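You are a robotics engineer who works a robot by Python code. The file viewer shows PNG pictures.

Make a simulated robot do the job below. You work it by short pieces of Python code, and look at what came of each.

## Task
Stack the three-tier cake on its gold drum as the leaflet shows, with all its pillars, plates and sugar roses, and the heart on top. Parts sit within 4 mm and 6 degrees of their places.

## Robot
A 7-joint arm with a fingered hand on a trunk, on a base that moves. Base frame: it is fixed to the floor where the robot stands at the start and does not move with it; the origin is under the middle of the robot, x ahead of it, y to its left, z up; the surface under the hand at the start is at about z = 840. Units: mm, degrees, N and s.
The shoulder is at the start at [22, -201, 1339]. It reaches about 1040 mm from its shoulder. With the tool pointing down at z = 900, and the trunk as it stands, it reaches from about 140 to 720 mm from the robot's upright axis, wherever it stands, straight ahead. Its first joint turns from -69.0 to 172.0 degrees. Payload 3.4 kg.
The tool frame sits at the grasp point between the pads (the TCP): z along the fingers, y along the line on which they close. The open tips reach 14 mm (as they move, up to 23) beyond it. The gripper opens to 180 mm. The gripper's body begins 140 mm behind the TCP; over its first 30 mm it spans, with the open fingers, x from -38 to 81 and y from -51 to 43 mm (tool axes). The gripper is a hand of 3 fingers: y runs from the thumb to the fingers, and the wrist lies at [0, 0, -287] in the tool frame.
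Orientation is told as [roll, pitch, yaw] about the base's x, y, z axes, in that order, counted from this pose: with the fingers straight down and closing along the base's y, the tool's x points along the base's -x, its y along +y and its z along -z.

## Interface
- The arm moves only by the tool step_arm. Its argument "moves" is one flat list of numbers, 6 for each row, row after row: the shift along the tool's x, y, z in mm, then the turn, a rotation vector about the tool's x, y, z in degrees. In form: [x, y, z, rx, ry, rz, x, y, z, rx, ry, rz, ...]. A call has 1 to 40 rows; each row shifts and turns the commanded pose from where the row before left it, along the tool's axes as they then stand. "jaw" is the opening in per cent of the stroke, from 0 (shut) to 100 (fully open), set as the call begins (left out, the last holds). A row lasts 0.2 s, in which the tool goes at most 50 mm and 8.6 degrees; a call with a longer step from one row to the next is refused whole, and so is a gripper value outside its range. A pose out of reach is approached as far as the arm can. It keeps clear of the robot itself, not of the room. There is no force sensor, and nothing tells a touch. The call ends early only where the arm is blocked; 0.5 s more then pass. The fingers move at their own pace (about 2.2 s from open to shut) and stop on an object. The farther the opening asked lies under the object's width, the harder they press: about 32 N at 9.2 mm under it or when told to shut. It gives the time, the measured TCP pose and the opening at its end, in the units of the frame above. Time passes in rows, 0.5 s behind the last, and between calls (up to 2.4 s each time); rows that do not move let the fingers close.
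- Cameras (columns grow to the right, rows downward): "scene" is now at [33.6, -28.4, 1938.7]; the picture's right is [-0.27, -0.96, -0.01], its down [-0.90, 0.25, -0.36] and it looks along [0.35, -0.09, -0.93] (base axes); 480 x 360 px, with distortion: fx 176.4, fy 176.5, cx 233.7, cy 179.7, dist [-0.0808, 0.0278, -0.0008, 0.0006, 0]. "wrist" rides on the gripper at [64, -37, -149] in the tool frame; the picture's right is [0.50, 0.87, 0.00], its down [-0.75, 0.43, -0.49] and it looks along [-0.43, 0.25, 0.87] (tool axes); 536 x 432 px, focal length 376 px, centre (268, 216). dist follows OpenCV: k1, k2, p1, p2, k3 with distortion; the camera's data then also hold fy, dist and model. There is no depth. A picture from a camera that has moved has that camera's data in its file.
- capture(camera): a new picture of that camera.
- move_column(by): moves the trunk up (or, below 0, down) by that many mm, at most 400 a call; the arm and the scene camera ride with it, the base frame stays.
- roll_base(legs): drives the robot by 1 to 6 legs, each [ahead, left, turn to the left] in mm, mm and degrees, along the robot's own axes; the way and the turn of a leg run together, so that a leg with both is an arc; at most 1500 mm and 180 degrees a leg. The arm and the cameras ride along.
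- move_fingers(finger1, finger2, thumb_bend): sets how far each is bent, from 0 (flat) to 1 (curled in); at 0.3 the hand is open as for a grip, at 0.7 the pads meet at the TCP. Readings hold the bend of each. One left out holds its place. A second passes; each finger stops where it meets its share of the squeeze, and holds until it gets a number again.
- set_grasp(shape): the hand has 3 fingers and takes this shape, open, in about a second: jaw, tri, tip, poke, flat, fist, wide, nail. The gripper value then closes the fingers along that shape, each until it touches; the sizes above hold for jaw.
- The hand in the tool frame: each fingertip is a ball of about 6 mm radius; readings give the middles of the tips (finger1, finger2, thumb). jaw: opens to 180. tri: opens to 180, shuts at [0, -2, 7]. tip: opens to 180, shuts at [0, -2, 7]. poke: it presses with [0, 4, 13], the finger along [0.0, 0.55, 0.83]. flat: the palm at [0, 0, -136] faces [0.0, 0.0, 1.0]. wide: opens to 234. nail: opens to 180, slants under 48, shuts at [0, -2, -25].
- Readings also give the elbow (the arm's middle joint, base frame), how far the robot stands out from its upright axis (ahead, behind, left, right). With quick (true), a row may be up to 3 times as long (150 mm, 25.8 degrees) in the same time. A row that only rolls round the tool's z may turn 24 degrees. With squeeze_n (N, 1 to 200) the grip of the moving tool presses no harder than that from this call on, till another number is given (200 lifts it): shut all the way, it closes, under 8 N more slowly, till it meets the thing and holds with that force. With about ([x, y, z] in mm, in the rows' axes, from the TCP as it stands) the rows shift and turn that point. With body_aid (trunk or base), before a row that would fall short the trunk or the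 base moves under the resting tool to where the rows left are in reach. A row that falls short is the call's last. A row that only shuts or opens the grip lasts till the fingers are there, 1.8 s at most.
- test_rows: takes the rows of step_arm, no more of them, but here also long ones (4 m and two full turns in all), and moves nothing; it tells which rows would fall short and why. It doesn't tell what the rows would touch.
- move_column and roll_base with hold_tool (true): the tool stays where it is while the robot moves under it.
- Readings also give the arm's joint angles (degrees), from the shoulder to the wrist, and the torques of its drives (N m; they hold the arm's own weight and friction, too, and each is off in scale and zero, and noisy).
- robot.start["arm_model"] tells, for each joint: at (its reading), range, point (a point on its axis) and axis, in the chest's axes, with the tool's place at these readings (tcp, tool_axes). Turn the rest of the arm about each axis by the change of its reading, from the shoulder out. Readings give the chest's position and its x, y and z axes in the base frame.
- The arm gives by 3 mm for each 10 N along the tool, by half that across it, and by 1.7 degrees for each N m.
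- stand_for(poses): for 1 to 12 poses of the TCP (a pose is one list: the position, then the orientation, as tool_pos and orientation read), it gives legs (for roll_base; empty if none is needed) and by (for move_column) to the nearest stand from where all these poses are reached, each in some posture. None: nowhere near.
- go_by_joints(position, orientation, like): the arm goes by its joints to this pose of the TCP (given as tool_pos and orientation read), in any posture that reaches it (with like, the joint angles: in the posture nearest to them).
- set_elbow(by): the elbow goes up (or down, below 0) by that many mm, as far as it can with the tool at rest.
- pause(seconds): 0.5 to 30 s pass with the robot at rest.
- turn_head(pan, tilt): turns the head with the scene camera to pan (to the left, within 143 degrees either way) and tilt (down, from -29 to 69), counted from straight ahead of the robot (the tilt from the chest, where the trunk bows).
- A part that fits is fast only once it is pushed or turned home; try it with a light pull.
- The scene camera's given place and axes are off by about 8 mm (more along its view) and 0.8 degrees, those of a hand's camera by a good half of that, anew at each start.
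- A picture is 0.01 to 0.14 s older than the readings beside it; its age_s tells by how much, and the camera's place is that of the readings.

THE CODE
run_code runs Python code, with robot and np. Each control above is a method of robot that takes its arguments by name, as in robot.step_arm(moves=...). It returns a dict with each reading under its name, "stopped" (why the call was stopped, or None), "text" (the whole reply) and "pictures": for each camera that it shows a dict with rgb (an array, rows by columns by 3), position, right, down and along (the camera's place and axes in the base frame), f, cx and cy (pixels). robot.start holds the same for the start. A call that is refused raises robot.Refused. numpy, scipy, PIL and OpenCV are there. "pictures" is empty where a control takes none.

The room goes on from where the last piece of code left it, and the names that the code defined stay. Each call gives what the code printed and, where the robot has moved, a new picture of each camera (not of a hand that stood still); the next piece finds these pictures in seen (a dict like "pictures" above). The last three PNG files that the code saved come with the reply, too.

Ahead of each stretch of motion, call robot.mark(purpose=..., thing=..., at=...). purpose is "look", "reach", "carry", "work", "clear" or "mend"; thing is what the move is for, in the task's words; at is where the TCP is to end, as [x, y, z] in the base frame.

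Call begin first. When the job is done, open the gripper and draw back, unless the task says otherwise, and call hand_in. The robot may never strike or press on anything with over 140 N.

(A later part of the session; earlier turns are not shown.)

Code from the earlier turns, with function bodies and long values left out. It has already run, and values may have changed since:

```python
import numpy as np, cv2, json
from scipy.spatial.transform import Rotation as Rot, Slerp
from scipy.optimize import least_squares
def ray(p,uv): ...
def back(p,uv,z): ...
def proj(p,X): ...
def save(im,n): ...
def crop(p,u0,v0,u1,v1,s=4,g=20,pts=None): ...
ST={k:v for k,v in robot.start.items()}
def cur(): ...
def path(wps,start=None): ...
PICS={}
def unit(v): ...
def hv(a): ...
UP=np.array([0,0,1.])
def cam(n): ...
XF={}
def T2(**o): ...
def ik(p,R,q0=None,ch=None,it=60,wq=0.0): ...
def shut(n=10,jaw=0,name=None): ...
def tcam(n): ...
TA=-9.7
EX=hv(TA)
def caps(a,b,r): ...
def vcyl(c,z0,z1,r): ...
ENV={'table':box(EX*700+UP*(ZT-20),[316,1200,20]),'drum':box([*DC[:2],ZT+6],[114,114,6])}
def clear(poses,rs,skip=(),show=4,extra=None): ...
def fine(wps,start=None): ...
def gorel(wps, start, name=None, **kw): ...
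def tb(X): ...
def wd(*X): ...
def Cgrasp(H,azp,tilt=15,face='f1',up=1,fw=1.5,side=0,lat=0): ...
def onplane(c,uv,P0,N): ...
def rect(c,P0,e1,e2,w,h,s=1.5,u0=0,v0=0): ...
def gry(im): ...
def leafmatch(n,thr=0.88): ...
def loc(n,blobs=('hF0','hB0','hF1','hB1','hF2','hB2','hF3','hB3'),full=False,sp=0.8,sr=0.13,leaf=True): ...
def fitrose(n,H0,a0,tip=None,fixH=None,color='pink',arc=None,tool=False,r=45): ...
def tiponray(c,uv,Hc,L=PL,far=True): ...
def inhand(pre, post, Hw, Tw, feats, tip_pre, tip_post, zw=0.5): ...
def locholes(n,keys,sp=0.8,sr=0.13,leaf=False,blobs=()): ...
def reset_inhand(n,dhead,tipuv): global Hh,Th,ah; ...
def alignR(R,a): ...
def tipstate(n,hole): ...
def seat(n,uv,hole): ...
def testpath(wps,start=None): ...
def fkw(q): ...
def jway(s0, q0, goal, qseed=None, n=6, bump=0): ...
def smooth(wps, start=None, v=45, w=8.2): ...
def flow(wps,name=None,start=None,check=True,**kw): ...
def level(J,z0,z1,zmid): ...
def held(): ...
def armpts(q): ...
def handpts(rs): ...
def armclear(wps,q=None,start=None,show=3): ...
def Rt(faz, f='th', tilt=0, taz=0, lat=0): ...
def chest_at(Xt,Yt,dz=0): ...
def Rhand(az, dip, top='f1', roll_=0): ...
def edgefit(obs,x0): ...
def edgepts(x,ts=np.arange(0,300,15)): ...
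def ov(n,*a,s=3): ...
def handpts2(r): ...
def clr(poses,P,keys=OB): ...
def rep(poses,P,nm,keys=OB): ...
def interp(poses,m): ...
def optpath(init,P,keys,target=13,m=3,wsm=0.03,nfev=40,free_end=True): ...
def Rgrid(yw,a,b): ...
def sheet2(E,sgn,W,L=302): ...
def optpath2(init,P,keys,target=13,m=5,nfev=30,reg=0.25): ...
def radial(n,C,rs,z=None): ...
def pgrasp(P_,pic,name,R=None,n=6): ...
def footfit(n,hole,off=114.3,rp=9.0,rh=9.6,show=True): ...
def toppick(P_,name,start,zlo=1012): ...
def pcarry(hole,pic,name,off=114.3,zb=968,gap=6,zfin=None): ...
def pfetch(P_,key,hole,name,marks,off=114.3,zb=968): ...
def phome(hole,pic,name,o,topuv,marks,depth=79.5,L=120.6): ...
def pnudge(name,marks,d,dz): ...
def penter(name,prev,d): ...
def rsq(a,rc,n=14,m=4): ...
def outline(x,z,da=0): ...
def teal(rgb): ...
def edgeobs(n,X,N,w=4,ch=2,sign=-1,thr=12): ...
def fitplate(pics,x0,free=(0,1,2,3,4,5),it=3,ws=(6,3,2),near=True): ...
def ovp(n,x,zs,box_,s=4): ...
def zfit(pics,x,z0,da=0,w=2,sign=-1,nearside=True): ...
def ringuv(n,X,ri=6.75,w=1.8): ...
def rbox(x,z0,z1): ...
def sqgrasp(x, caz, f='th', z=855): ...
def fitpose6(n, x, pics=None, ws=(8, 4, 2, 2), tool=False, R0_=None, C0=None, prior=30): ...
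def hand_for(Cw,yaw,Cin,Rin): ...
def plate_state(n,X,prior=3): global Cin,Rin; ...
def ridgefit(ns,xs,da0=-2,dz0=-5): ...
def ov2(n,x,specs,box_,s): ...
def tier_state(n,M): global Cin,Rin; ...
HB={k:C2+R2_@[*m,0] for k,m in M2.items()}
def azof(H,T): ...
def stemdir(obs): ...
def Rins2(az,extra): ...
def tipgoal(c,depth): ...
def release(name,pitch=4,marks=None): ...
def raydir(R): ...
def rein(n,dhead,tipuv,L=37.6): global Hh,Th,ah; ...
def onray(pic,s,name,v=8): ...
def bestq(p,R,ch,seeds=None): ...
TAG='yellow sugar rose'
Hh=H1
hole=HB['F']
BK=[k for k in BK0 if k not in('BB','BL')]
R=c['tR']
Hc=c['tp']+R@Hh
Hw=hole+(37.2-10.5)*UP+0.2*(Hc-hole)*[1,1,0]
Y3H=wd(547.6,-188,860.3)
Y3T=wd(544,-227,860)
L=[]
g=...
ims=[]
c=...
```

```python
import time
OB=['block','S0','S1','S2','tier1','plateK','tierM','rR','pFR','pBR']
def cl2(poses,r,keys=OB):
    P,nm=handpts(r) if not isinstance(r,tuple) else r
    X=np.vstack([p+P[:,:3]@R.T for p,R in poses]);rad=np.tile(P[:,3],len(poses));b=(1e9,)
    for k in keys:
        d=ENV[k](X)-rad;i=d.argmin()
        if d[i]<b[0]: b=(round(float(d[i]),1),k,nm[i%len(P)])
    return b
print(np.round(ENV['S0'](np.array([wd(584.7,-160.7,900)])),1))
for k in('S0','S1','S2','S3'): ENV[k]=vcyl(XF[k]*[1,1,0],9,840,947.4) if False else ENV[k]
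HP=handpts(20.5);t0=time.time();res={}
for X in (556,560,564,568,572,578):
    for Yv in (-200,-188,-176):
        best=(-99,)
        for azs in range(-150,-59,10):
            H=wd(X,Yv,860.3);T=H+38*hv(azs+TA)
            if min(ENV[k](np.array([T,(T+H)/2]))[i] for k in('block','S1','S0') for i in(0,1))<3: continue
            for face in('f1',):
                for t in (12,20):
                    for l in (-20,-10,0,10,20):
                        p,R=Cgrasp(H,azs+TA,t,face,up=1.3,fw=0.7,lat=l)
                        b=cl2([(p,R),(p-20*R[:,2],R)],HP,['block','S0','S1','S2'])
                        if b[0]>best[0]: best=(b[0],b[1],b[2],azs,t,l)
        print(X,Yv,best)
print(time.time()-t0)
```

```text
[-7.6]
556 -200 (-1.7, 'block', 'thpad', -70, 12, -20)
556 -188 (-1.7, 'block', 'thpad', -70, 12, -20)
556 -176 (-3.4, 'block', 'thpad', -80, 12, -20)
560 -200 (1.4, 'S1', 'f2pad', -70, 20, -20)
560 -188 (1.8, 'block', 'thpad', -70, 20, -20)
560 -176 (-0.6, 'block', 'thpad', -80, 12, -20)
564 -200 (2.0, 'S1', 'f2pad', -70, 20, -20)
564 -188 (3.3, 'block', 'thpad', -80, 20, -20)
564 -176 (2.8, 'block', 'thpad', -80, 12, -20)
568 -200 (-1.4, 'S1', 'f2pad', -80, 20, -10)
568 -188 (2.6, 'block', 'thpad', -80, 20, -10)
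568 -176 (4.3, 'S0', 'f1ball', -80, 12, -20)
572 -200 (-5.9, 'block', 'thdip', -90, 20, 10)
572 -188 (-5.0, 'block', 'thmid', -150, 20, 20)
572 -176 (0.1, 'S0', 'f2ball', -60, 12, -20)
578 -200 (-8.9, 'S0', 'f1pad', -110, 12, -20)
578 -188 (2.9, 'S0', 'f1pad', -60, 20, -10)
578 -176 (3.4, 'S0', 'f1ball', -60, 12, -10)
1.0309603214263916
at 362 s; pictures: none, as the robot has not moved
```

```python
for k in('S0','S1','S2','S3'): ENV[k]=vcyl(XF[k],840,947.4,9)
print([tb(XF[k]) for k in('S0','S1','S2','S3')])
for X in (557,559,561,563,565,567):
    out=[]
    for azs in range(-100,-64,5):
        H=wd(X,-188,860.3)
        for t in (12,16,20):
            for l in (-35,-30,-25,-20,-15,-10,-5):
                p,R=Cgrasp(H,azs+TA,t,'f1',up=1.3,fw=0.7,lat=l)
                b=cl2([(p,R),(p-20*R[:,2],R),(p-40*R[:,2],R)],HP,['block','S0','S1','S2']);out.append((b[0],b[1],b[2],azs,t,l))
    out.sort(key=lambda x:-x[0]);print(X,out[:2],'| az-90:',[o for o in out if o[3]==-90][:1],'| az-85:',[o for o in out if o[3]==-85 and o[4]==20][:1])
# the rolling stroke
for lean in (0,5,10):
    Rr=Rt(0,'f2',lean,180);tips=np.array([6.7*hv(a)+7.3*UP for a in(30,150,-90)])@Rr.T;rear=(tips[0]+tips[2])/2;print(lean,tb(tips))
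    for th in(-12,-8,10,32):
        d=19.5*np.radians(th+8) if th>-8 else 0;Cc=wd(547.6+d+19.5*np.sin(np.radians(th)),-187,860.3+19.5*np.cos(np.radians(th))-1)
        print('  ',th,round(547.6+d,1),cl2([(Cc-rear,Rr)],6.7,['block','S0','S1']))
```

```text
[array([ 584.7, -160.7,  947.6]), array([ 584.7, -221. ,  947.3]), array([ 584.5, -280.8,  947.6]), array([ 584.3, -340.5,  947.4])]
557 [(3.5, 'block', 'thpad', -75, 16, -35), (3.3, 'block', 'f1pad', -70, 12, -35)] | az-90: [(-2.3, 'S0', 'f1pad', -90, 20, -30)] | az-85: [(0.0, 'block', 'thpad', -85, 20, -30)]
559 [(4.0, 'S0', 'f1pad', -70, 12, -30), (3.6, 'S0', 'f1pad', -75, 16, -30)] | az-90: [(-2.0, 'S0', 'f1pad', -90, 20, -25)] | az-85: [(0.3, 'block', 'thpad', -85, 20, -25)]
561 [(4.0, 'S0', 'f1pad', -70, 12, -25), (3.6, 'S0', 'f1pad', -75, 16, -25)] | az-90: [(-1.6, 'S0', 'f1pad', -90, 20, -20)] | az-85: [(0.2, 'block', 'thpad', -85, 20, -20)]
563 [(4.3, 'S0', 'f1pad', -70, 12, -20), (3.4, 'S0', 'f1ball', -65, 12, -30)] | az-90: [(-1.5, 'block', 'thpad', -90, 20, -15)] | az-85: [(0.2, 'S0', 'f1pad', -85, 20, -20)]
565 [(4.0, 'block', 'thpad', -70, 12, -15), (3.5, 'S0', 'f2ball', -75, 20, -20)] | az-90: [(-2.1, 'block', 'thpad', -90, 20, -10)] | az-85: [(0.4, 'S0', 'f1pad', -85, 20, -15)]
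567 [(3.9, 'block', 'thpad', -70, 12, -10), (3.7, 'S0', 'f1pad', -65, 12, -20)] | az-90: [(-2.3, 'S0', 'f1pad', -90, 20, -5)] | az-85: [(-0.4, 'S0', 'f1pad', -85, 20, -10)]
0 [[-3.4  5.8 -7.3]
 [ 6.7  0.  -7.3]
 [-3.4 -5.8 -7.3]]
   -12 547.6 (-1.4, 'block', 'thpad')
   -8 547.6 (-0.3, 'block', 'thpad')
   10 553.7 (6.0, 'S0', 'f2pad')
   32 561.2 (1.2, 'S0', 'f1pad')
5 [[-4.   5.8 -7. ]
 [ 6.  -0.  -7.9]
 [-4.  -5.8 -7. ]]
   -12 547.6 (-0.8, 'block', 'f1pad')
   -8 547.6 (0.3, 'block', 'f1pad')
   10 553.7 (5.9, 'S0', 'f2pad')
   32 561.2 (0.3, 'S0', 'f1pad')
10 [[-4.6  5.8 -6.6]
 [ 5.3  0.  -8.4]
 [-4.6 -5.8 -6.6]]
   -12 547.6 (-0.2, 'block', 'thpad')
   -8 547.6 (0.9, 'block', 'thpad')
   10 553.7 (5.8, 'S0', 'f2pad')
   32 561.2 (-0.9, 'S0', 'f1pad')
at 362 s; pictures: none, as the robot has not moved
```

```python
def gsearch(H,a,N=30000,pol=(66,84),dmax=18,HPs=HP,keys=('block','S0','S1','S2','tier1','plateK','tierM'),up=1.3,seed=0,n=3,face='f1'):
    rng=np.random.default_rng(seed);P,nm=HPs;fa={'f1':30,'f2':150,'th':-90}[face]
    th=np.radians(rng.uniform(*pol,N));d=rng.uniform(-dmax,dmax,N);ph=np.radians(fa+180+d);ro=rng.uniform(-70,70,N)
    at=np.c_[np.sin(th)*np.cos(ph),np.sin(th)*np.sin(ph),np.cos(th)];e2=np.array([0,0,1.])-at*at[:,2:3];e2/=np.linalg.norm(e2,axis=1)[:,None];A=np.stack([at,e2,np.cross(at,e2)],2)
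    dn=unit(-UP+a*a[2]);b2=Rot.from_rotvec(a[None]*np.radians(ro)[:,None]).apply(dn);B=np.stack([np.tile(a,(N,1)),b2,np.cross(a,b2)],2);R=B@A.transpose(0,2,1)
    p=H+0.7*a-(7.3+up)*R[:,:,2];best=np.full(N,99.);which=np.zeros(N,object);fl=None
    for back_ in (0,18,40):
        X=(p-back_*R[:,:,2])[:,None]+np.einsum('nij,pj->npi',R,P[:,:3])
        for k in keys:
            dd=ENV[k](X.reshape(-1,3)).reshape(N,-1)-P[:,3];m=dd.min(1);i=m<best;best[i]=m[i];which[i]=[k+':'+nm[j] for j in dd.argmin(1)[i]]
        if fl is None: fl=(X[:,:,2]-P[:,3]).min(1)-846.6
    sc=np.minimum(best,fl*2+1);o=np.argsort(-sc)[:n]
    for i in o: print('   clear %.1f %s floor %.1f polar %.0f d %.0f roll %.0f'%(best[i],which[i],fl[i],np.degrees(th[i]),d[i],ro[i]),'z',tb(R[i][:,2]).round(2))
    return p[o[0]],R[o[0]]
for X in (547.6,552,556,560,564):
    print(X);gsearch(wd(X,-188,860.3),hv(-95+TA),N=6000,n=2)
```

```text
547.6
   clear -3.3 block:thpad floor -1.6 polar 67 d 9 roll -38 z [-0.6 -0.3 -0.7]
   clear -2.7 block:thpad floor -2.2 polar 66 d 13 roll -37 z [-0.6 -0.4 -0.7]
552
   clear -0.3 block:thpad floor -0.8 polar 66 d 17 roll -33 z [-0.5 -0.4 -0.8]
   clear -0.6 block:thpad floor -0.8 polar 66 d 10 roll -35 z [-0.6 -0.3 -0.8]
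556
   clear 1.8 block:thpad floor 0.9 polar 68 d 18 roll -28 z [-0.5 -0.3 -0.8]
   clear 1.7 S0:f1pad floor 0.6 polar 67 d 17 roll -29 z [-0.5 -0.3 -0.8]
560
   clear 1.6 S0:f1pad floor 3.0 polar 67 d 17 roll -22 z [-0.4 -0.4 -0.8]
   clear 1.5 S0:f1ball floor 2.4 polar 66 d 18 roll -24 z [-0.4 -0.4 -0.8]
564
   clear 2.3 S0:f1ball floor 2.7 polar 67 d 16 roll -13 z [-0.2 -0.4 -0.9]
   clear 1.8 S0:f1pad floor 3.9 polar 71 d 18 roll -12 z [-0.2 -0.3 -0.9]
at 362 s; pictures: none, as the robot has not moved
```

```python
Rr=Rt(-5,'f2',0,0);top=wd(547.6,-187.5,860.3+19.3+7.3)
p,R=cur();q0=np.array(ST['joint angles']);w1=(p+wd(3,-25,18),R);q1,_=ik(*w1,q0)
goal=(top+32*UP,Rr)
W,qg=jway(w1,q1,goal,[55,45,-70,110,100,-70,20],n=5)
pos=[wd(503,-55,1108),wd(513,-100,1095),wd(525,-145,1055),wd(537,-178,995),goal[0]]
wps=[(w1[0],w1[1],25,5)]+[(a,w[1]) for a,w in zip(pos,W)];wps[-1]=(goal[0],goal[1],30,8)
o=clear(fine(wps)[2:-10],25,show=4);o2=clear(fine(wps)[-14:],8,show=4);armclear(wps);testpath(wps)
```

```text
goal q [ 67.  45. -85. 124.  69. -89.  23.] err 0.0
  clear [(20.9, 'tierM', 'thpad', 0), (29.1, 'yF', 'thball', 0), (36.3, 'S0', 'f2ball', 30), (46.3, 'S1', 'f2pad', 30)] of 31
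  clear [(11.8, 'S0', 'f2pad', 10), (12.7, 'S1', 'f2mid', 13), (27.6, 'block', 'thball', 13), (31.1, 'Y3', 'thball', 13)] of 14
  arm [(137.5, 'tierM', 5, 19), (150.4, 'S2', 3, 0), (152.0, 'S0', 5, 19)] q [ 70.  45. -89. 124.  71. -87.  24.] ikerr 0.0
['every row is in reach', 'fingertips at the last pose, as now bent (base frame): [[503.0, -254.0, 913.0], [533.0, -284.0, 912.0], [491.0, -296.0, 913.0]]']
at 362 s; pictures: scene, wrist
```

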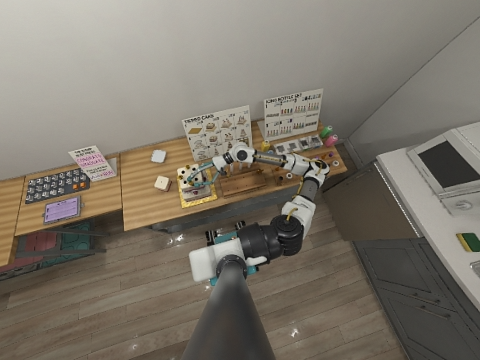

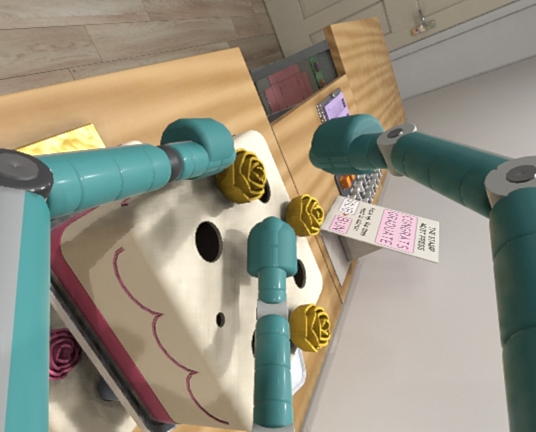

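```python
o=clear(fine(wps)[2:],22,show=3)
if o[0][0]>6:
    robot.mark(purpose='reach',thing=TAG,at=top.round(1).tolist())
    flow(wps,'y3a',jaw=13);loc('y3a');c=cam('y3a');u=proj(c,Y3H);print(u,proj(c,Y3T))
    save(crop(PICS['y3a'],190,80,370,210,6,g=10,pts=[u,proj(c,Y3T)]+[proj(c,wd(535,y,879)) for y in(-170,-188,-205,-220)]),'a.png')
```

```text
clear [(7.5, 'S0', 'f2pad', 37), (10.0, 'S1', 'f2pad', 40), (22.0, 'tierM', 'thpad', 0)] of 41
t 364.9 pos [509.9, -278.3, 918.3] ori [-0.1, -0.2, -44.6] open 29.3 stop None 
  q [72.1, 43.9, -91.0, 123.5, 71.2, -86.4, 25.4] bend [0.63, 0.63, 0.64]
  rows 12 err [ 1.7 -1.2 -0.6] [-0.2 -0.1  0.1] elbow [297.2, -573.0, 1240.8]
y3a 15 marks ['hB0', 'hB1', 'hB2'] rms 0.33 [0.07, 0.02, 0.0, -1.28, -0.07, 0.21]
[271.9 141.1] [201.1 140.2]
at 365 s; pictures: scene, wrist, a.png
```

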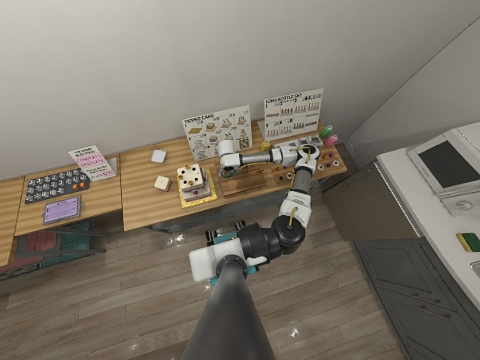

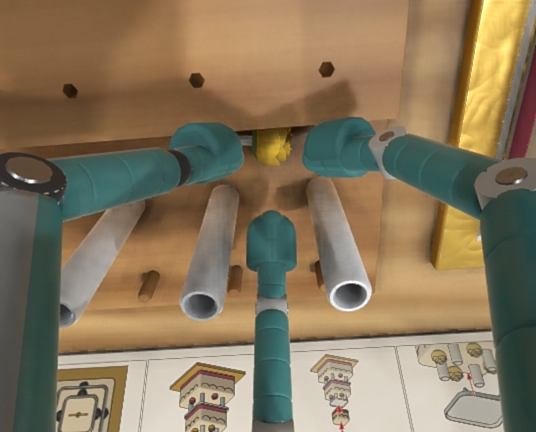

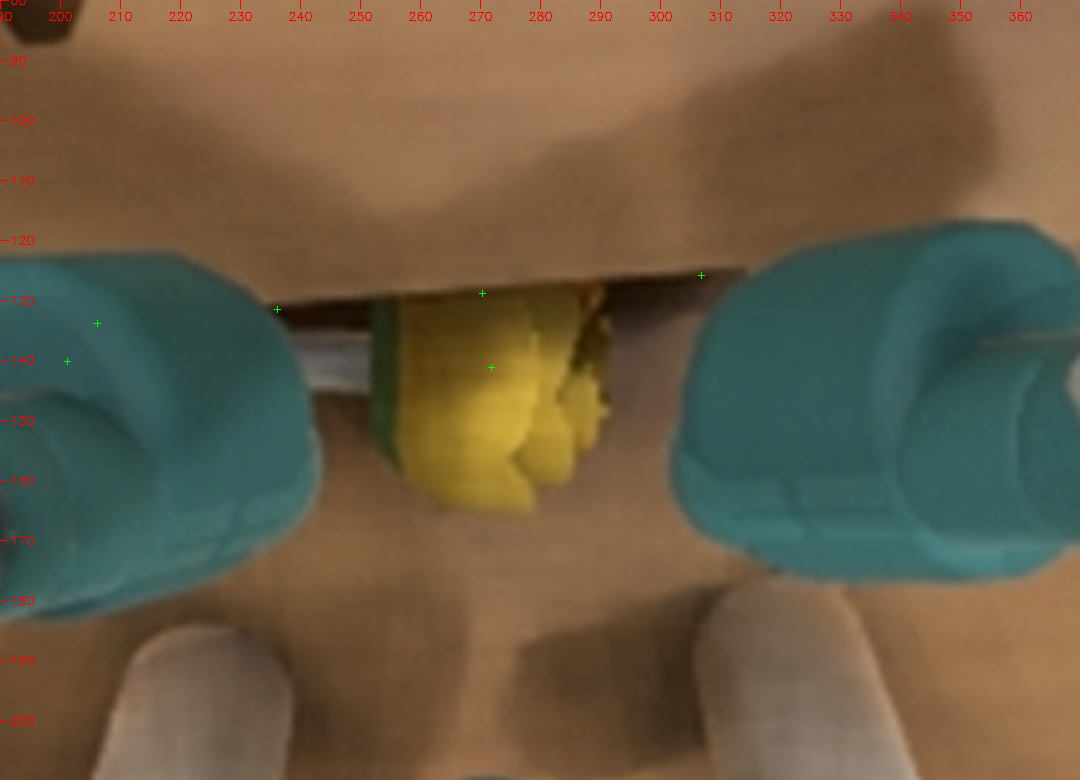

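```python
tipsT=np.array([7.2*hv(a)+7.3*UP for a in(30,150,-90)]);rearT=(tipsT[0]+tipsT[2])/2
def rollpose(th,rho,yaw):
    d=19.4*np.radians(th+6.5);R=Rt(yaw,'f2',4,180)
    C=wd(547.6+d+rho*np.sin(np.radians(th)),-188.7-0.03*d,860.1+rho*np.cos(np.radians(th)));return C-R@rearT,R
for th,yw in((-6.5,-5),(5,-1),(20,5),(33,10)): print(th,tb(rollpose(th,17.4,yw)[0]),cl2([rollpose(th,17.4,yw)],7.2,['block','S0','S1']))
g=rollpose(-6.5,21.8,-5)
gorel([(g[0]+12*UP,g[1],6,2),(g[0],g[1],6,2)],'y3a','y3b',jaw=1);loc('y3b');c=cam('y3b');print(c['tp']-g[0],ST['fingertips'])
save(crop(PICS['y3b'],180,100,370,240,6,g=10,pts=[proj(c,Y3H),proj(c,Y3T)]),'a.png')
```

```text
-6.5 [ 549.7 -189.   884.4] (-0.6, 'block', 'thpad')
5 [ 557.1 -188.9  884.5] (6.3, 'block', 'thpad')
20 [ 566.6 -188.7  883.5] (5.9, 'S0', 'f2pad')
33 [ 574.5 -188.5  881.7] (0.6, 'S1', 'thpad')
t 366.5 pos [509.4, -277.6, 887.8] ori [-2.3, 3.3, -44.6] open 0.0 stop None 
  q [70.0, 42.2, -91.4, 118.1, 73.3, -85.0, 21.8] bend [0.7, 0.7, 0.7]
  err [-0.1  1.2 -1. ] [0.  0.  0.2]
y3b 3 marks ['hB0', 'hB1', 'hB2'] rms 0.23 [-0.04, 0.01, -0.02, -0.37, -0.71, 0.27]
[-0.5  0.5 -0.7] [[5.0, 4.7, 7.9], [-5.1, 3.3, 8.0], [0.6, -4.5, 8.8]]
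at 366 s; pictures: scene, wrist, a.png
```

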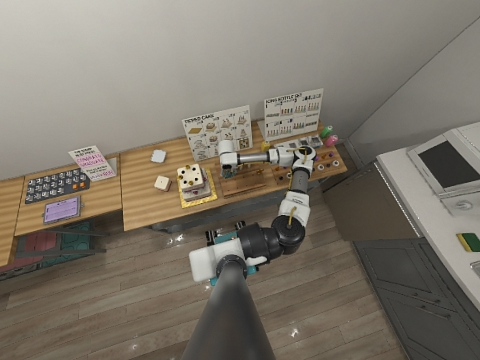

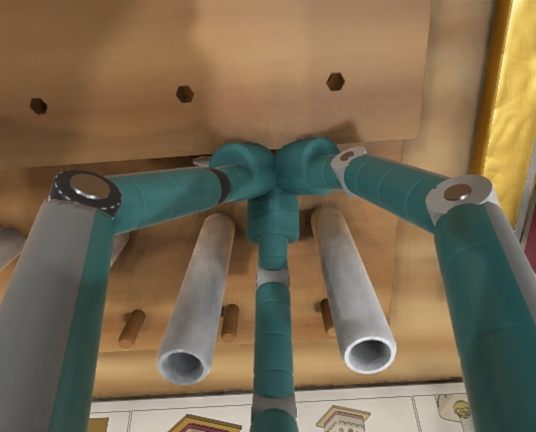

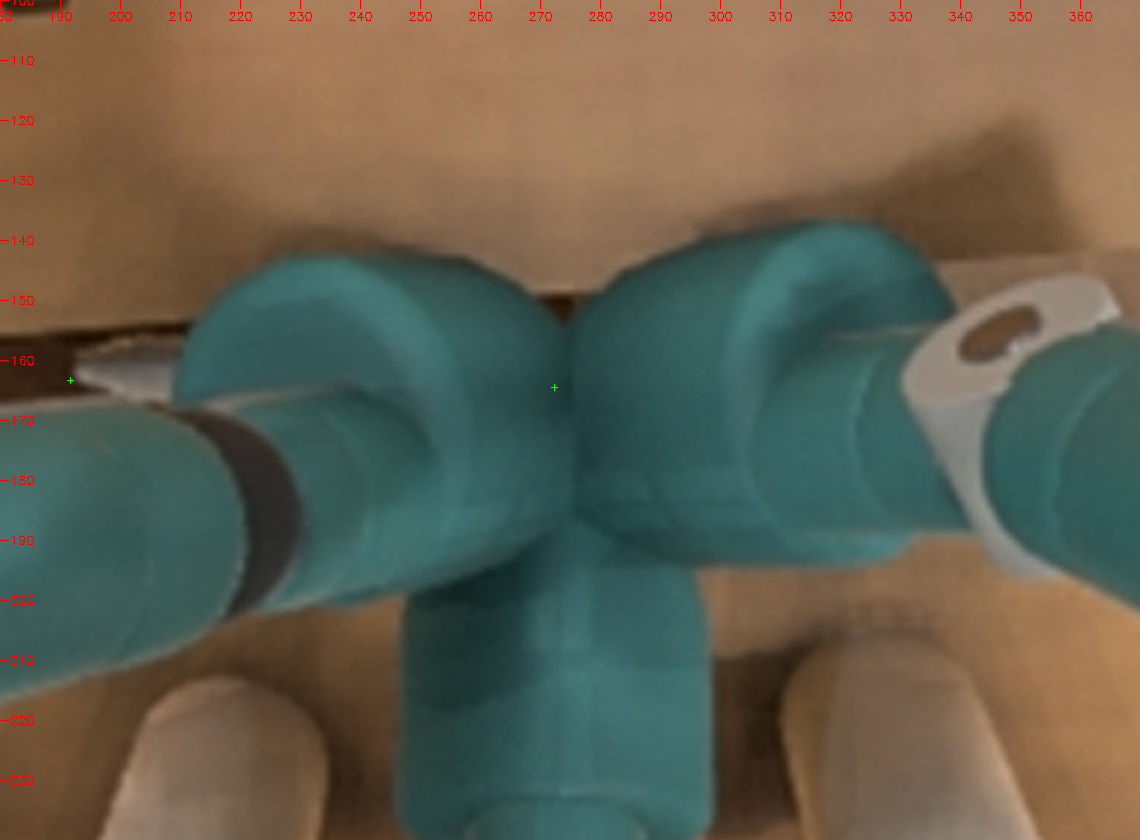

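```python
tipsT=np.array([5.8*hv(a)+8.2*UP for a in(30,150,-90)]);rearT=(tipsT[0]+tipsT[2])/2
arc=[(-6.5,-5),(0,-3),(8,0),(16,3),(24,6),(31,8)]
wps=[(*rollpose(th,17.8,yw),2.5,2) for th,yw in arc]
print(cl2([w[:2] for w in wps[1:]],6,['block','S0','S1']),tb(wps[0][0]),tb(wps[-1][0]))
robot.mark(purpose='work',thing=TAG,at=wps[-1][0].round(1).tolist())
gorel(wps,'y3b','y3c');loc('y3c');c=cam('y3c');print(c['tp']-wps[-1][0],ST['fingertips'])
save(crop(PICS['y3c'],170,90,370,240,6,g=10,pts=[proj(c,Y3H),proj(c,Y3T),proj(c,Y3H+13*EX)]),'a.png')
```

```text
(2.7, 'S1', 'thpad') [ 549.  -189.   885.8] [ 572.9 -188.7  883.3]
t 369.9 pos [532.9, -280.2, 885.3] ori [-1.6, 3.7, -31.9] open 0.0 stop None 
  q [71.0, 40.2, -91.7, 113.3, 74.4, -84.3, 6.3] bend [0.7, 0.7, 0.7]
  err [-0.   2.3  2. ] [-0.1  0.  -0.1]
y3c 5 marks ['hB0'] rms 0.16 [0.04, -0.01, 0.03, -0.18, -1.12, -0.28]
[-0.2  1.2  1.7] [[4.5, 4.6, 7.2], [-4.6, 4.0, 7.4], [-0.2, -2.6, 7.6]]
at 370 s; pictures: scene, wrist, a.png
```

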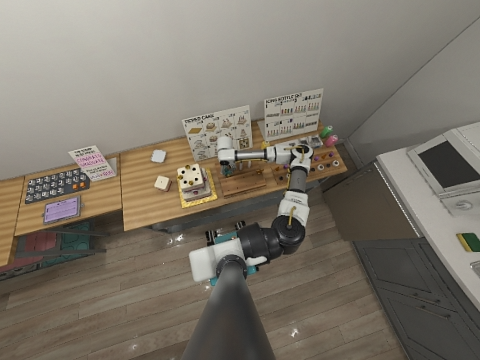

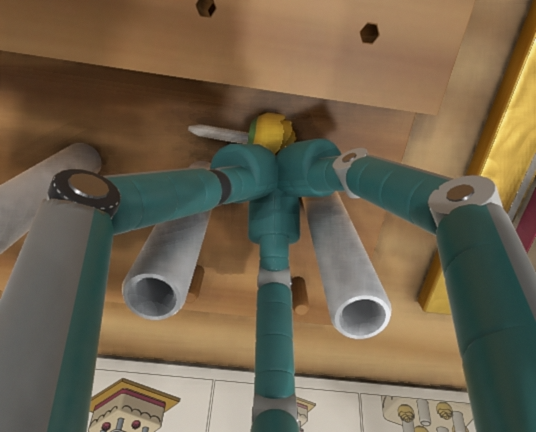

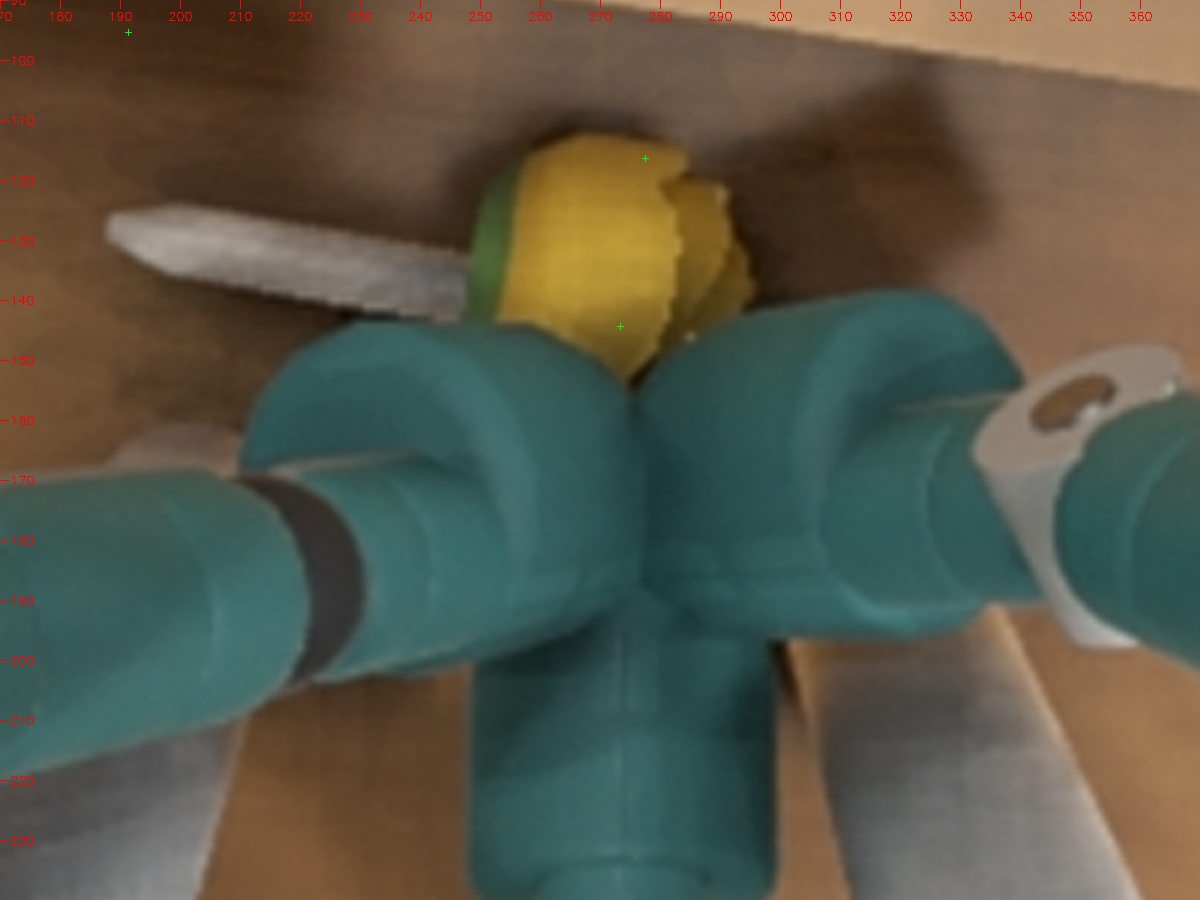

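```python
Hn=back(c,(271.8,139.8),860.1);Tn=back(c,(187.8,128.3),860.1);print(tb(Hn),tb(Tn),np.linalg.norm(Tn-Hn),azof(Hn,Tn)-TA)
print('rear tips rel head',tb(c['tp']+c['tR']@rearT-Hn))
for dx in (0,2,4):
    print(dx);gsearch(Hn+dx*EX,unit(Tn-Hn),N=8000,n=3,pol=(68,84),dmax=15)
```

```text
[ 558.6 -189.   860.1] [ 558.7 -227.8  860.1] 38.759416347625525 -89.90129091419014
rear tips rel head [10.5  1.  16.9]
0
   clear 1.9 S0:f1pad floor 2.8 polar 69 d 11 roll -24 z [-0.4 -0.4 -0.8]
   clear 1.4 block:thpad floor 3.8 polar 70 d 14 roll -20 z [-0.3 -0.3 -0.9]
   clear 1.4 block:thpad floor 3.3 polar 69 d 12 roll -21 z [-0.3 -0.4 -0.9]
2
   clear 2.4 S0:f1pad floor 3.8 polar 70 d 14 roll -20 z [-0.3 -0.3 -0.9]
   clear 2.2 block:thpad floor 2.9 polar 68 d 12 roll -19 z [-0.3 -0.4 -0.9]
   clear 2.1 block:thpad floor 3.2 polar 68 d 15 roll -17 z [-0.3 -0.4 -0.9]
4
   clear 3.3 S0:f1pad floor 3.2 polar 68 d 15 roll -17 z [-0.3 -0.4 -0.9]
   clear 2.9 S0:f1pad floor 3.2 polar 69 d 14 roll -17 z [-0.3 -0.4 -0.9]
   clear 2.9 S0:f1pad floor 3.2 polar 69 d 14 roll -17 z [-0.3 -0.4 -0.9]
at 370 s; pictures: none, as the robot has not moved
```

```python
Y3H,Y3T=Hn,Tn;a3=unit(Tn-Hn);ENV['Y3']=caps(Y3H,Y3H,13.2);ENV['Y3p']=caps(Y3H,Y3T,2.5)
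HP=handpts(21)
G=gsearch(Y3H,a3,N=40000,n=4,pol=(68,78),dmax=14,HPs=HP)
p,R=cur();cp=c['tp'];l1=(cp+wd(2,0,6),c['tR'])
Rm=Rot.from_rotvec(0.5*Rot.from_matrix(G[1]@R.T).as_rotvec()).as_matrix()@R
pre=(G[0]-24*G[1][:,2],G[1]);print(tb(l1[0]),tb(pre[0]),tb(G[0]))
for mid in [wd(570,-186,894),wd(567,-185,894),wd(565,-187,895)]:
    ps=path([(mid,Rm,2,2),(pre[0],pre[1],2,2)],l1);print(cl2(ps,21,['block','S0','S1']),cl2(ps,21,['Y3','Y3p']))
print(cl2(path([(G[0],G[1],2,2)],pre),21,['block','S0','S1']),cl2(path([(G[0],G[1],2,2)],pre),21,['Y3','Y3p']))
clear([G,pre],21,skip=('Y3','Y3p'),show=6);armclear([pre,G])
```

```text
clear 2.8 S0:f1pad floor 2.1 polar 69 d 13 roll -25 z [-0.4 -0.4 -0.8]
   clear 2.6 block:thpad floor 2.5 polar 69 d 14 roll -24 z [-0.4 -0.4 -0.8]
   clear 2.6 S0:f1pad floor 1.7 polar 69 d 14 roll -26 z [-0.4 -0.4 -0.8]
   clear 2.4 block:thpad floor 2.6 polar 68 d 13 roll -24 z [-0.4 -0.4 -0.8]
[ 574.5 -187.5  891. ] [ 571.3 -177.8  887.7] [ 562.  -186.6  867.4]
(2.6, 'S1', 'thpad') (11.5, 'Y3', 'f1ball')
(3.0, 'S1', 'thpad') (11.6, 'Y3', 'f1ball')
(3.1, 'S1', 'thpad') (11.5, 'Y3', 'f1ball')
(2.8, 'block', 'thpad') (1.2, 'Y3', 'f1ball')
  clear [(2.1, 'rackbase', 'f2ball', 0), (2.8, 'block', 'thpad', 0), (5.7, 'S0', 'f1pad', 1), (8.2, 'S1', 'f2pad', 0), (8.7, 'table', 'f2ball', 0), (34.8, 'tier1', 'f1prox', 1)] of 2
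  arm [(50.3, 'tierM', 5, 9), (68.7, 'plateK', 5, 9), (75.0, 'leaf', 3, 9)] q [  73.   19.  -98.   85.   89. -104.   21.] ikerr 0.1
at 370 s; pictures: none, as the robot has not moved
```

```python
robot.mark(purpose='reach',thing=TAG,at=G[0].round(1).tolist())
l1=(cp+wd(0.5,0.5,6.5),c['tR'])
gorel([(l1[0],l1[1],3.5,2)],'y3c','y3d');loc('y3d');c=cam('y3d');print(c['tp']-l1[0])
save(crop(PICS['y3d'],170,90,340,190,6,g=10,pts=[proj(c,Y3H),proj(c,Y3T)]),'b.png')
flow([(wd(567,-185,894),Rm,6,6),(pre[0],pre[1],6,6)],'y3e',start='y3d',jaw=12.8);loc('y3e');c=cam('y3e');print(c['tp']-pre[0],ST['fingertips'])
save(crop(PICS['y3e'],170,100,370,240,6,g=10,pts=[proj(c,Y3H),proj(c,Y3T)]),'a.png')
```

```text
t 370.7 pos [533.2, -282.3, 890.1] ori [-1.6, 3.7, -31.8] open 0.0 stop None 
  q [71.4, 40.3, -91.4, 113.6, 74.9, -84.8, 6.3] bend [0.7, 0.7, 0.7]
  err [-0.1 -1.4 -1.4] [-0.   0.   0.1]
y3d 5 marks ['hB0'] rms 0.11 [0.02, 0.01, -0.03, 0.1, 0.03, 0.01]
[ 0.  -1.4 -1.4]
t 372.8 pos [533.5, -270.9, 887.9] ori [-31.9, 2.9, -52.0] open 30.6 stop None 
  q [79.5, 16.7, -102.9, 84.3, 95.1, -102.0, 21.2] bend [0.63, 0.64, 0.63]
  rows 7 err [0.3 0.6 0.2] [ 0.3 -0.1  0.2] elbow [409.5, -428.4, 1257.2]
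y3e 5 marks ['hB0', 'hB1', 'hB2', 'hB3'] rms 0.11 [-0.01, 0.05, 0.05, -0.43, 0.06, 0.81]
[-0.1  0.7  1.1] [[17.4, 11.0, 6.7], [-17.5, 10.1, 7.9], [0.8, -21.0, 6.5]]
at 373 s; pictures: scene, wrist, b.png, a.png
```

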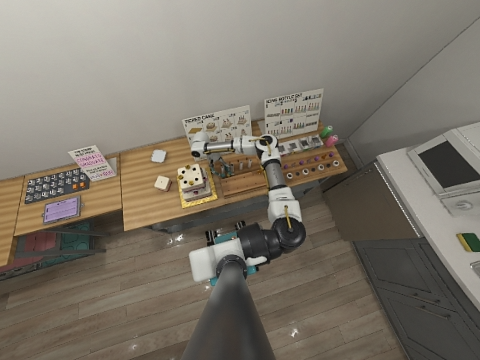

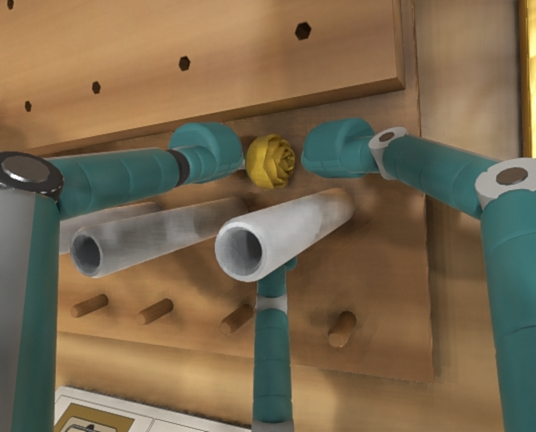

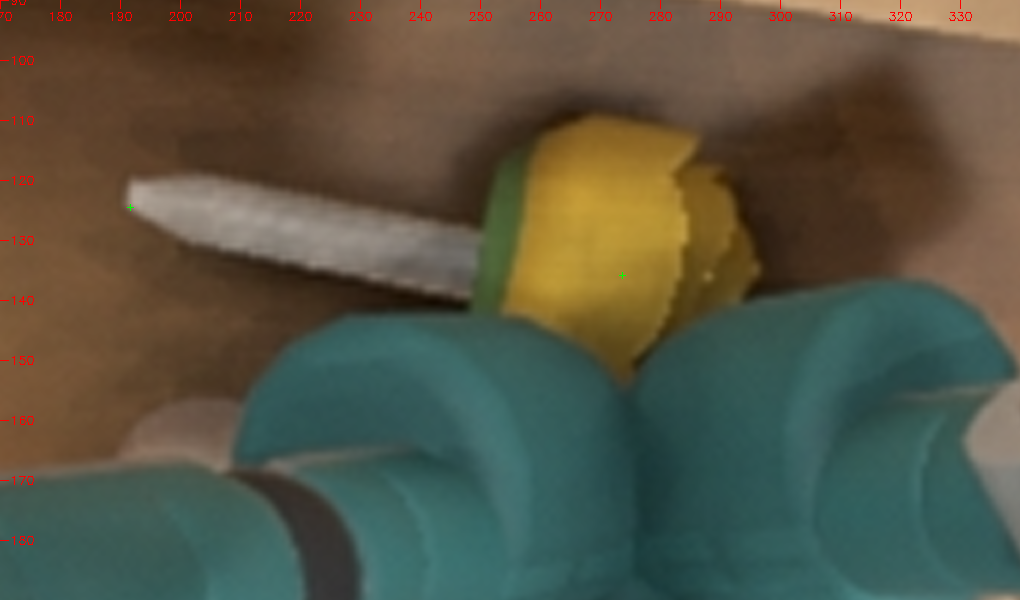

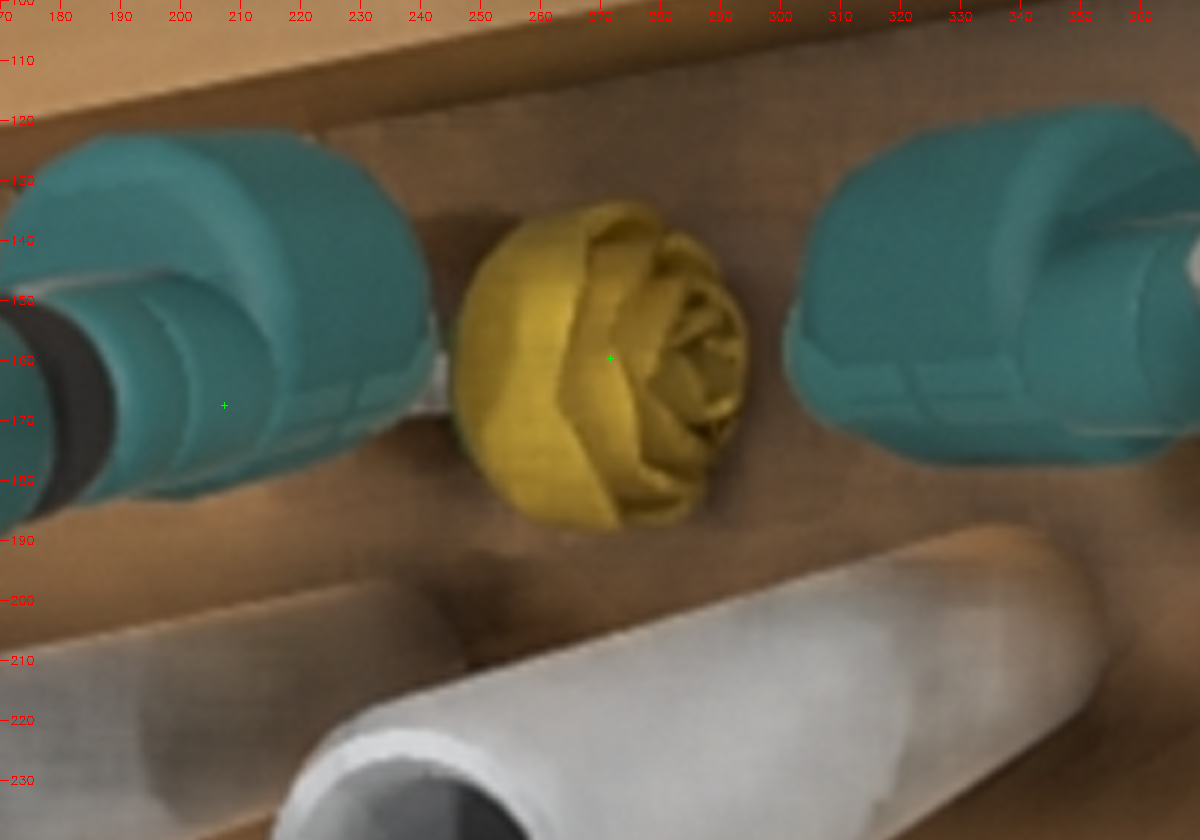

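```python
X,e=T2(y3d=(273.3,135.8),y3e=(270,161));print(tb(X),e,tb(Y3H))
dH=0.7*(X-Y3H);G=(G[0]+dH,G[1]);Y3H=Y3H+dH;Y3T=back(cam('y3d'),(191.3,122.3),860.1);print(tb(G[0]),cl2([G],21,['block','S0','S1','rackbase']))
gorel([(G[0]-9*G[1][:,2],G[1],8,3),(G[0],G[1],4.5,3)],'y3e','y3f');loc('y3f');c=cam('y3f');print(c['tp']-G[0],c['tR'].T@(Y3H-c['tp']))
save(crop(PICS['y3f'],180,110,340,250,6,g=10,pts=[proj(c,Y3H),proj(c,Y3T)]),'a.png')
```

```text
[ 558.8 -189.4  860.9] 0.9 [ 558.6 -189.   860.1]
[ 562.1 -186.8  868. ] (2.7, 'rackbase', 'f2ball')
t 373.9 pos [523.7, -279.8, 868.7] ori [-32.5, 2.8, -52.4] open 30.6 stop None 
  q [77.7, 17.6, -103.9, 84.7, 93.6, -100.8, 21.5] bend [0.63, 0.64, 0.63]
  err [ 1.1 -0.9  0.7] [-0.1  0.3 -0.1]
y3f 3 marks ['hB0', 'hB1', 'hB2'] rms 0.11 [0.01, -0.01, -0.05, 0.04, -0.26, -0.41]
[ 1.1 -1.2  0.3] [2.1 0.6 8.8]
at 374 s; pictures: scene, wrist, a.png
```

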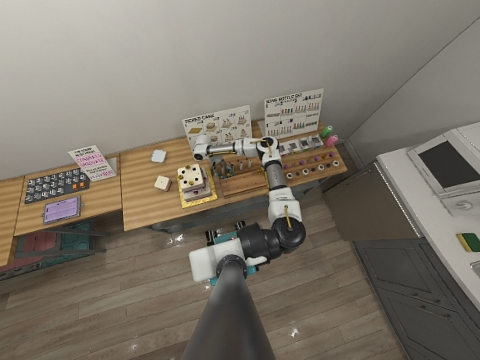

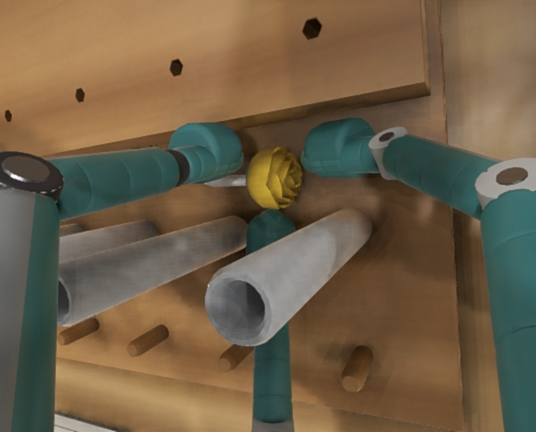

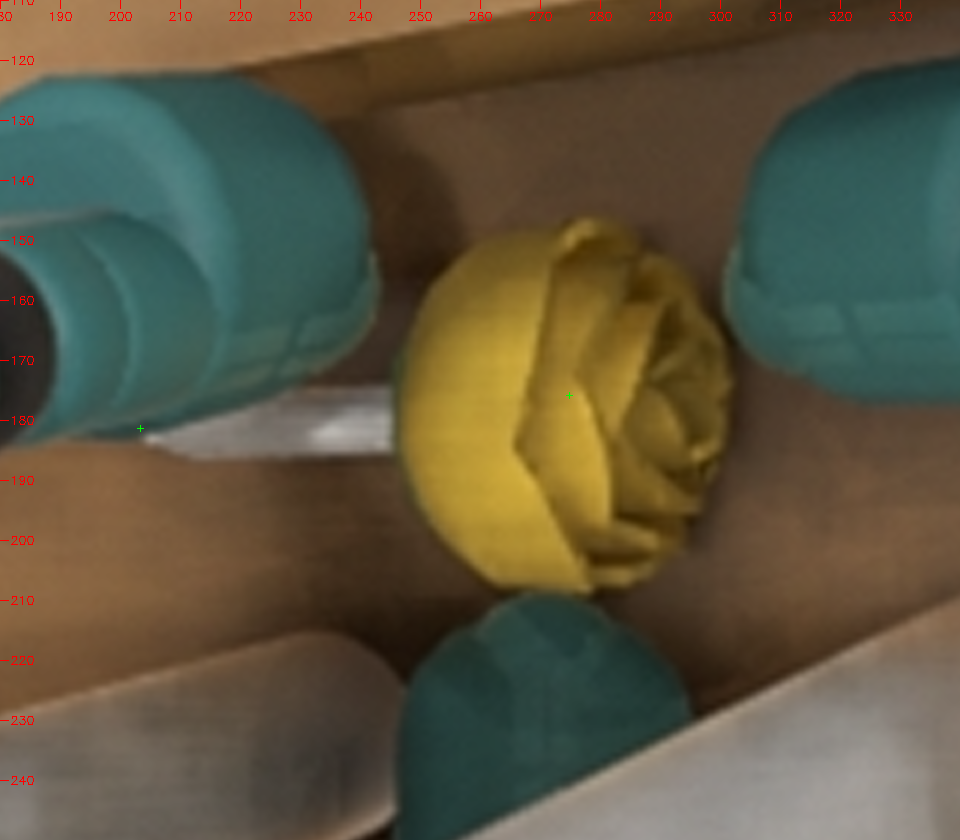

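```python
shut(6,0,'y3g')
save(np.hstack([crop(PICS[n],195,120,325,240,6,g=10) for n in('y3f','y3g')]),'a.png')
```

```text
t 374.7 pos [523.5, -279.5, 868.6] ori [-32.5, 2.9, -52.4] open 23.2 stop None 
  q [77.7, 17.6, -103.8, 84.7, 93.6, -100.8, 21.5] bend [0.65, 0.65, 0.65]
  tips [[14.7, 9.1, 7.2], [-14.5, 8.8, 6.7], [-0.6, -15.5, 6.8]]
at 375 s; pictures: scene, wrist, a.png
```

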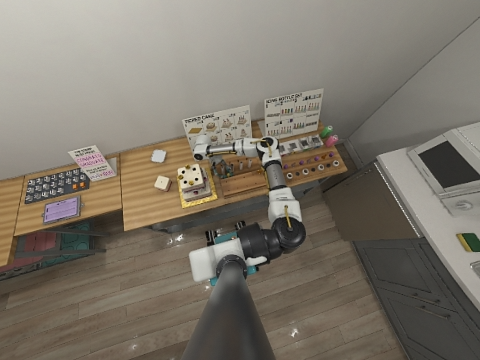

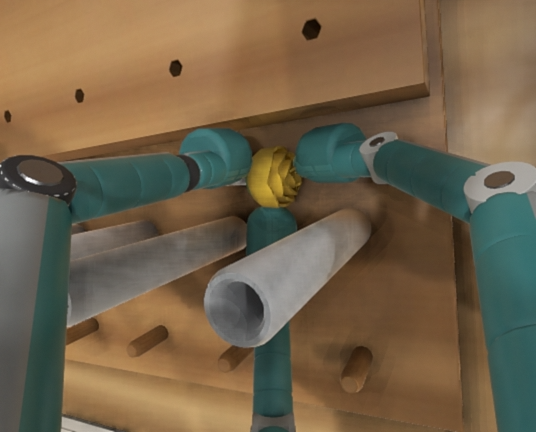

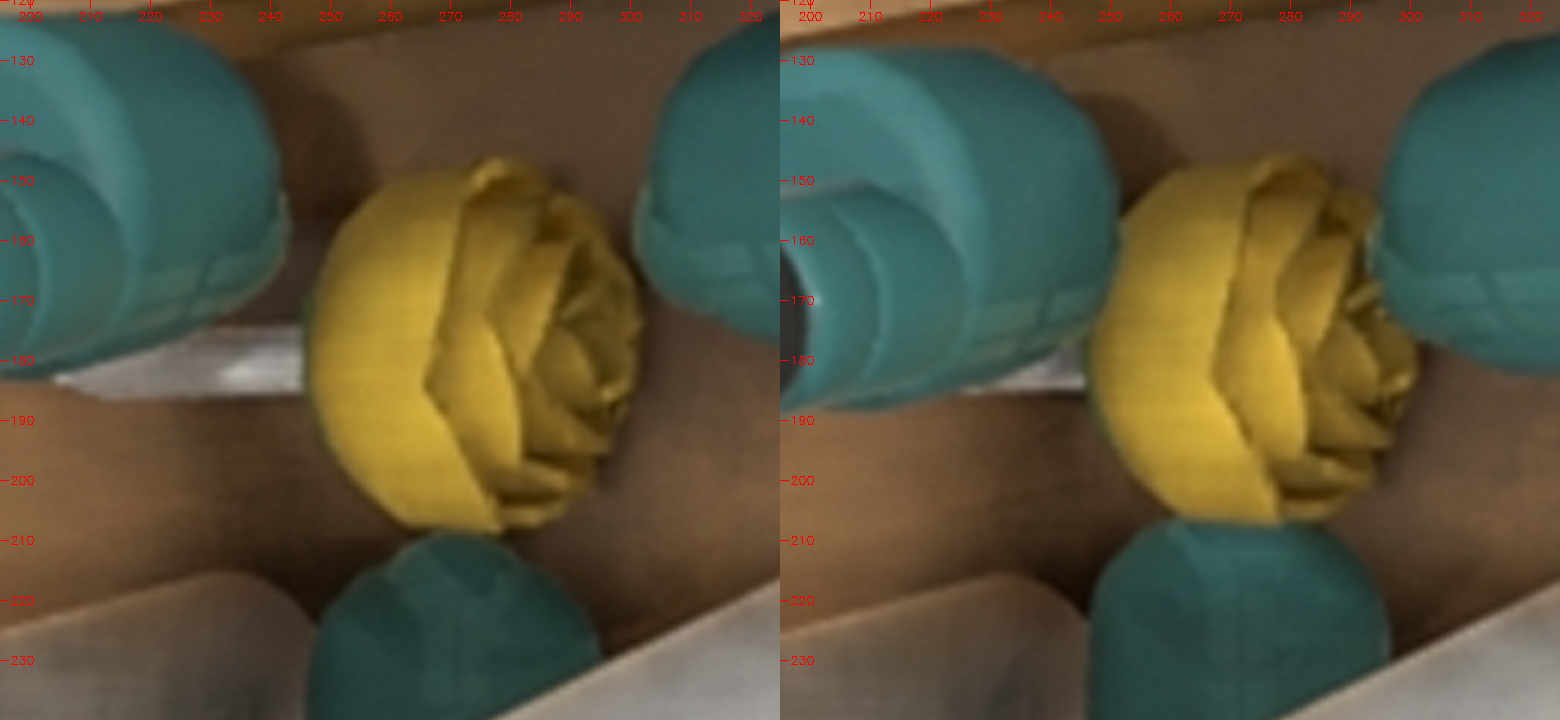

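```python
Tw,e=T2(y3d=(191.3,122.3),y3f=(203.3,182.7));Hw,e2=T2(y3d=(273.3,135.8),y3f=(274,178));print(tb(Tw),e,tb(Hw),e2,np.linalg.norm(Tw-Hw))
def track(pre,post,H0,T0,feats,edge=None,zw=0.5):
    ct=tcam(post);X=[];U=[]
    for u0,u1,dep in feats:
        v=ray(ct,u0)[0];o=H0-ct['position'];b=o@v;X.append(ct['position']+v*(b-dep*np.sqrt(max(12.8**2-(o@o-b*b),0))));U.append(u1)
    X=np.array(X);U=np.array(U);vz=unit(H0-ct['position'])
    def f(x):
        R=Rot.from_rotvec(x[3:]).as_matrix();r=[((proj(ct,H0+x[:3]+(X-H0)@R.T)-U)/0.5).ravel(),[(x[:3]@vz)/zw]]
        for s,dv in edge or []:
            S=s*unit(T0-H0);r.append([((proj(ct,H0+x[:3]+R@S)-proj(ct,H0+S))[1]-dv)/0.25])
        return np.concatenate(r)
    s=least_squares(f,np.zeros(6),loss='soft_l1');R=Rot.from_rotvec(s.x[3:]).as_matrix();H1=H0+s.x[:3];T1=H1+R@(T0-H0)
    print('H',H0,H1,'T',T0,T1,'turn',np.degrees(s.x[3:]),'polar %.1f'%np.degrees(np.arccos(unit(T1-H1)[2])),'res',s.fun.std().round(2),proj(ct,T1));return H1,T1
c=cam('y3f');H0=c['tR'].T@(Hw-c['tp']);T0=c['tR'].T@(Tw-c['tp'])
feats=[((265.7,184.3),(267,183.3),1),((278.2,208.3),(277.7,206.7),1),((271.7,152.5),(273,152.3),1),((276,173.5),(277.8,173.3),0.9),((281.3,196.5),(282,195.5),0.9),((292.5,201),(292.3,199.8),0.9),((246.3,176),(246.2,175.3),0)]
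Hh,Th=track('y3f','y3g',H0,T0,feats,[(17,-0.8),(25,-0.6)]);ah=unit(Th-Hh)
save(np.hstack([crop(PICS[n],195,165,260,195,12,g=5) for n in('y3f','y3g')]),'a.png')
hole=HB['R'];ENV.pop('Y3',None);ENV.pop('Y3p',None)
for az in (80,90,100,110):
    for ex in (0,4,8):
        R=Rins2(az,ex);p=hole-10*UP-R@Th;o=clear([(p,R)],17,show=0);q,e=ik(p,R,[55,50,-65,122,120,-40,0]);print(az,ex,o[:2],q.round(),round(e,1))
```

```text
[ 558.1 -228.2  859.7] 0.6 [ 559.1 -189.4  860.8] 1.5 38.784382278531425
H [1.7 0.5 8.6] [1.9 0.3 9. ] T [-23.9 -24.1  24.1] [-23.5 -25.8  22.3] turn [ 3.3 -1.6  1.5] polar 69.9 res 0.69 [200.  181.4]
80 0 [(4.2, 'tierM', 'thpad', 0), (43.4, 'yF', 'thpad', 0)] [ 55.  62. -75. 134.  93. -22.  16.] 0.0
80 4 [(5.2, 'tierM', 'thpad', 0), (42.0, 'yF', 'thpad', 0)] [ 59.  61. -78. 135.  85. -24.  26.] 0.0
80 8 [(6.3, 'tierM', 'thpad', 0), (39.9, 'yB', 'f2ball', 0)] [ 62.  60. -79. 136.  80. -29.  33.] 0.0
90 0 [(5.2, 'tierM', 'thpad', 0), (41.3, 'yB', 'f2ball', 0)] [ 53.  57. -64. 125. 117. -37.  -6.] 0.1
90 4 [(5.8, 'tierM', 'thpad', 0), (39.3, 'yB', 'f2ball', 0)] [ 57.  57. -68. 126. 111. -38.   1.] 0.0
90 8 [(6.6, 'tierM', 'thpad', 0), (37.3, 'yB', 'f2ball', 0)] [ 61.  56. -71. 128. 106. -39.   8.] 0.1
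100 0 [(6.2, 'tierM', 'thpad', 0), (38.5, 'yB', 'f2ball', 0)] [ 53.  51. -60. 115. 126. -52. -17.] 0.0
100 4 [(6.6, 'tierM', 'thpad', 0), (36.6, 'yB', 'f2pad', 0)] [ 57.  51. -62. 117. 121. -52. -11.] 0.0
100 8 [(7.1, 'tierM', 'thpad', 0), (34.6, 'yB', 'f2pad', 0)] [ 60.  51. -65. 119. 117. -52.  -6.] 0.0
110 0 [(6.4, 'tierM', 'thpad', 0), (34.7, 'yB', 'f2pad', 0)] [ 56.  45. -59. 105. 130. -65. -24.] 0.1
110 4 [(7.1, 'tierM', 'thpad', 0), (33.2, 'yB', 'f2pad', 0)] [ 58.  45. -61. 107. 127. -65. -20.] 0.0
110 8 [(7.7, 'tierM', 'thpad', 0), (31.6, 'yB', 'f2pad', 0)] [ 61.  45. -63. 109. 123. -64. -16.] 0.0
at 375 s; pictures: a.png
```

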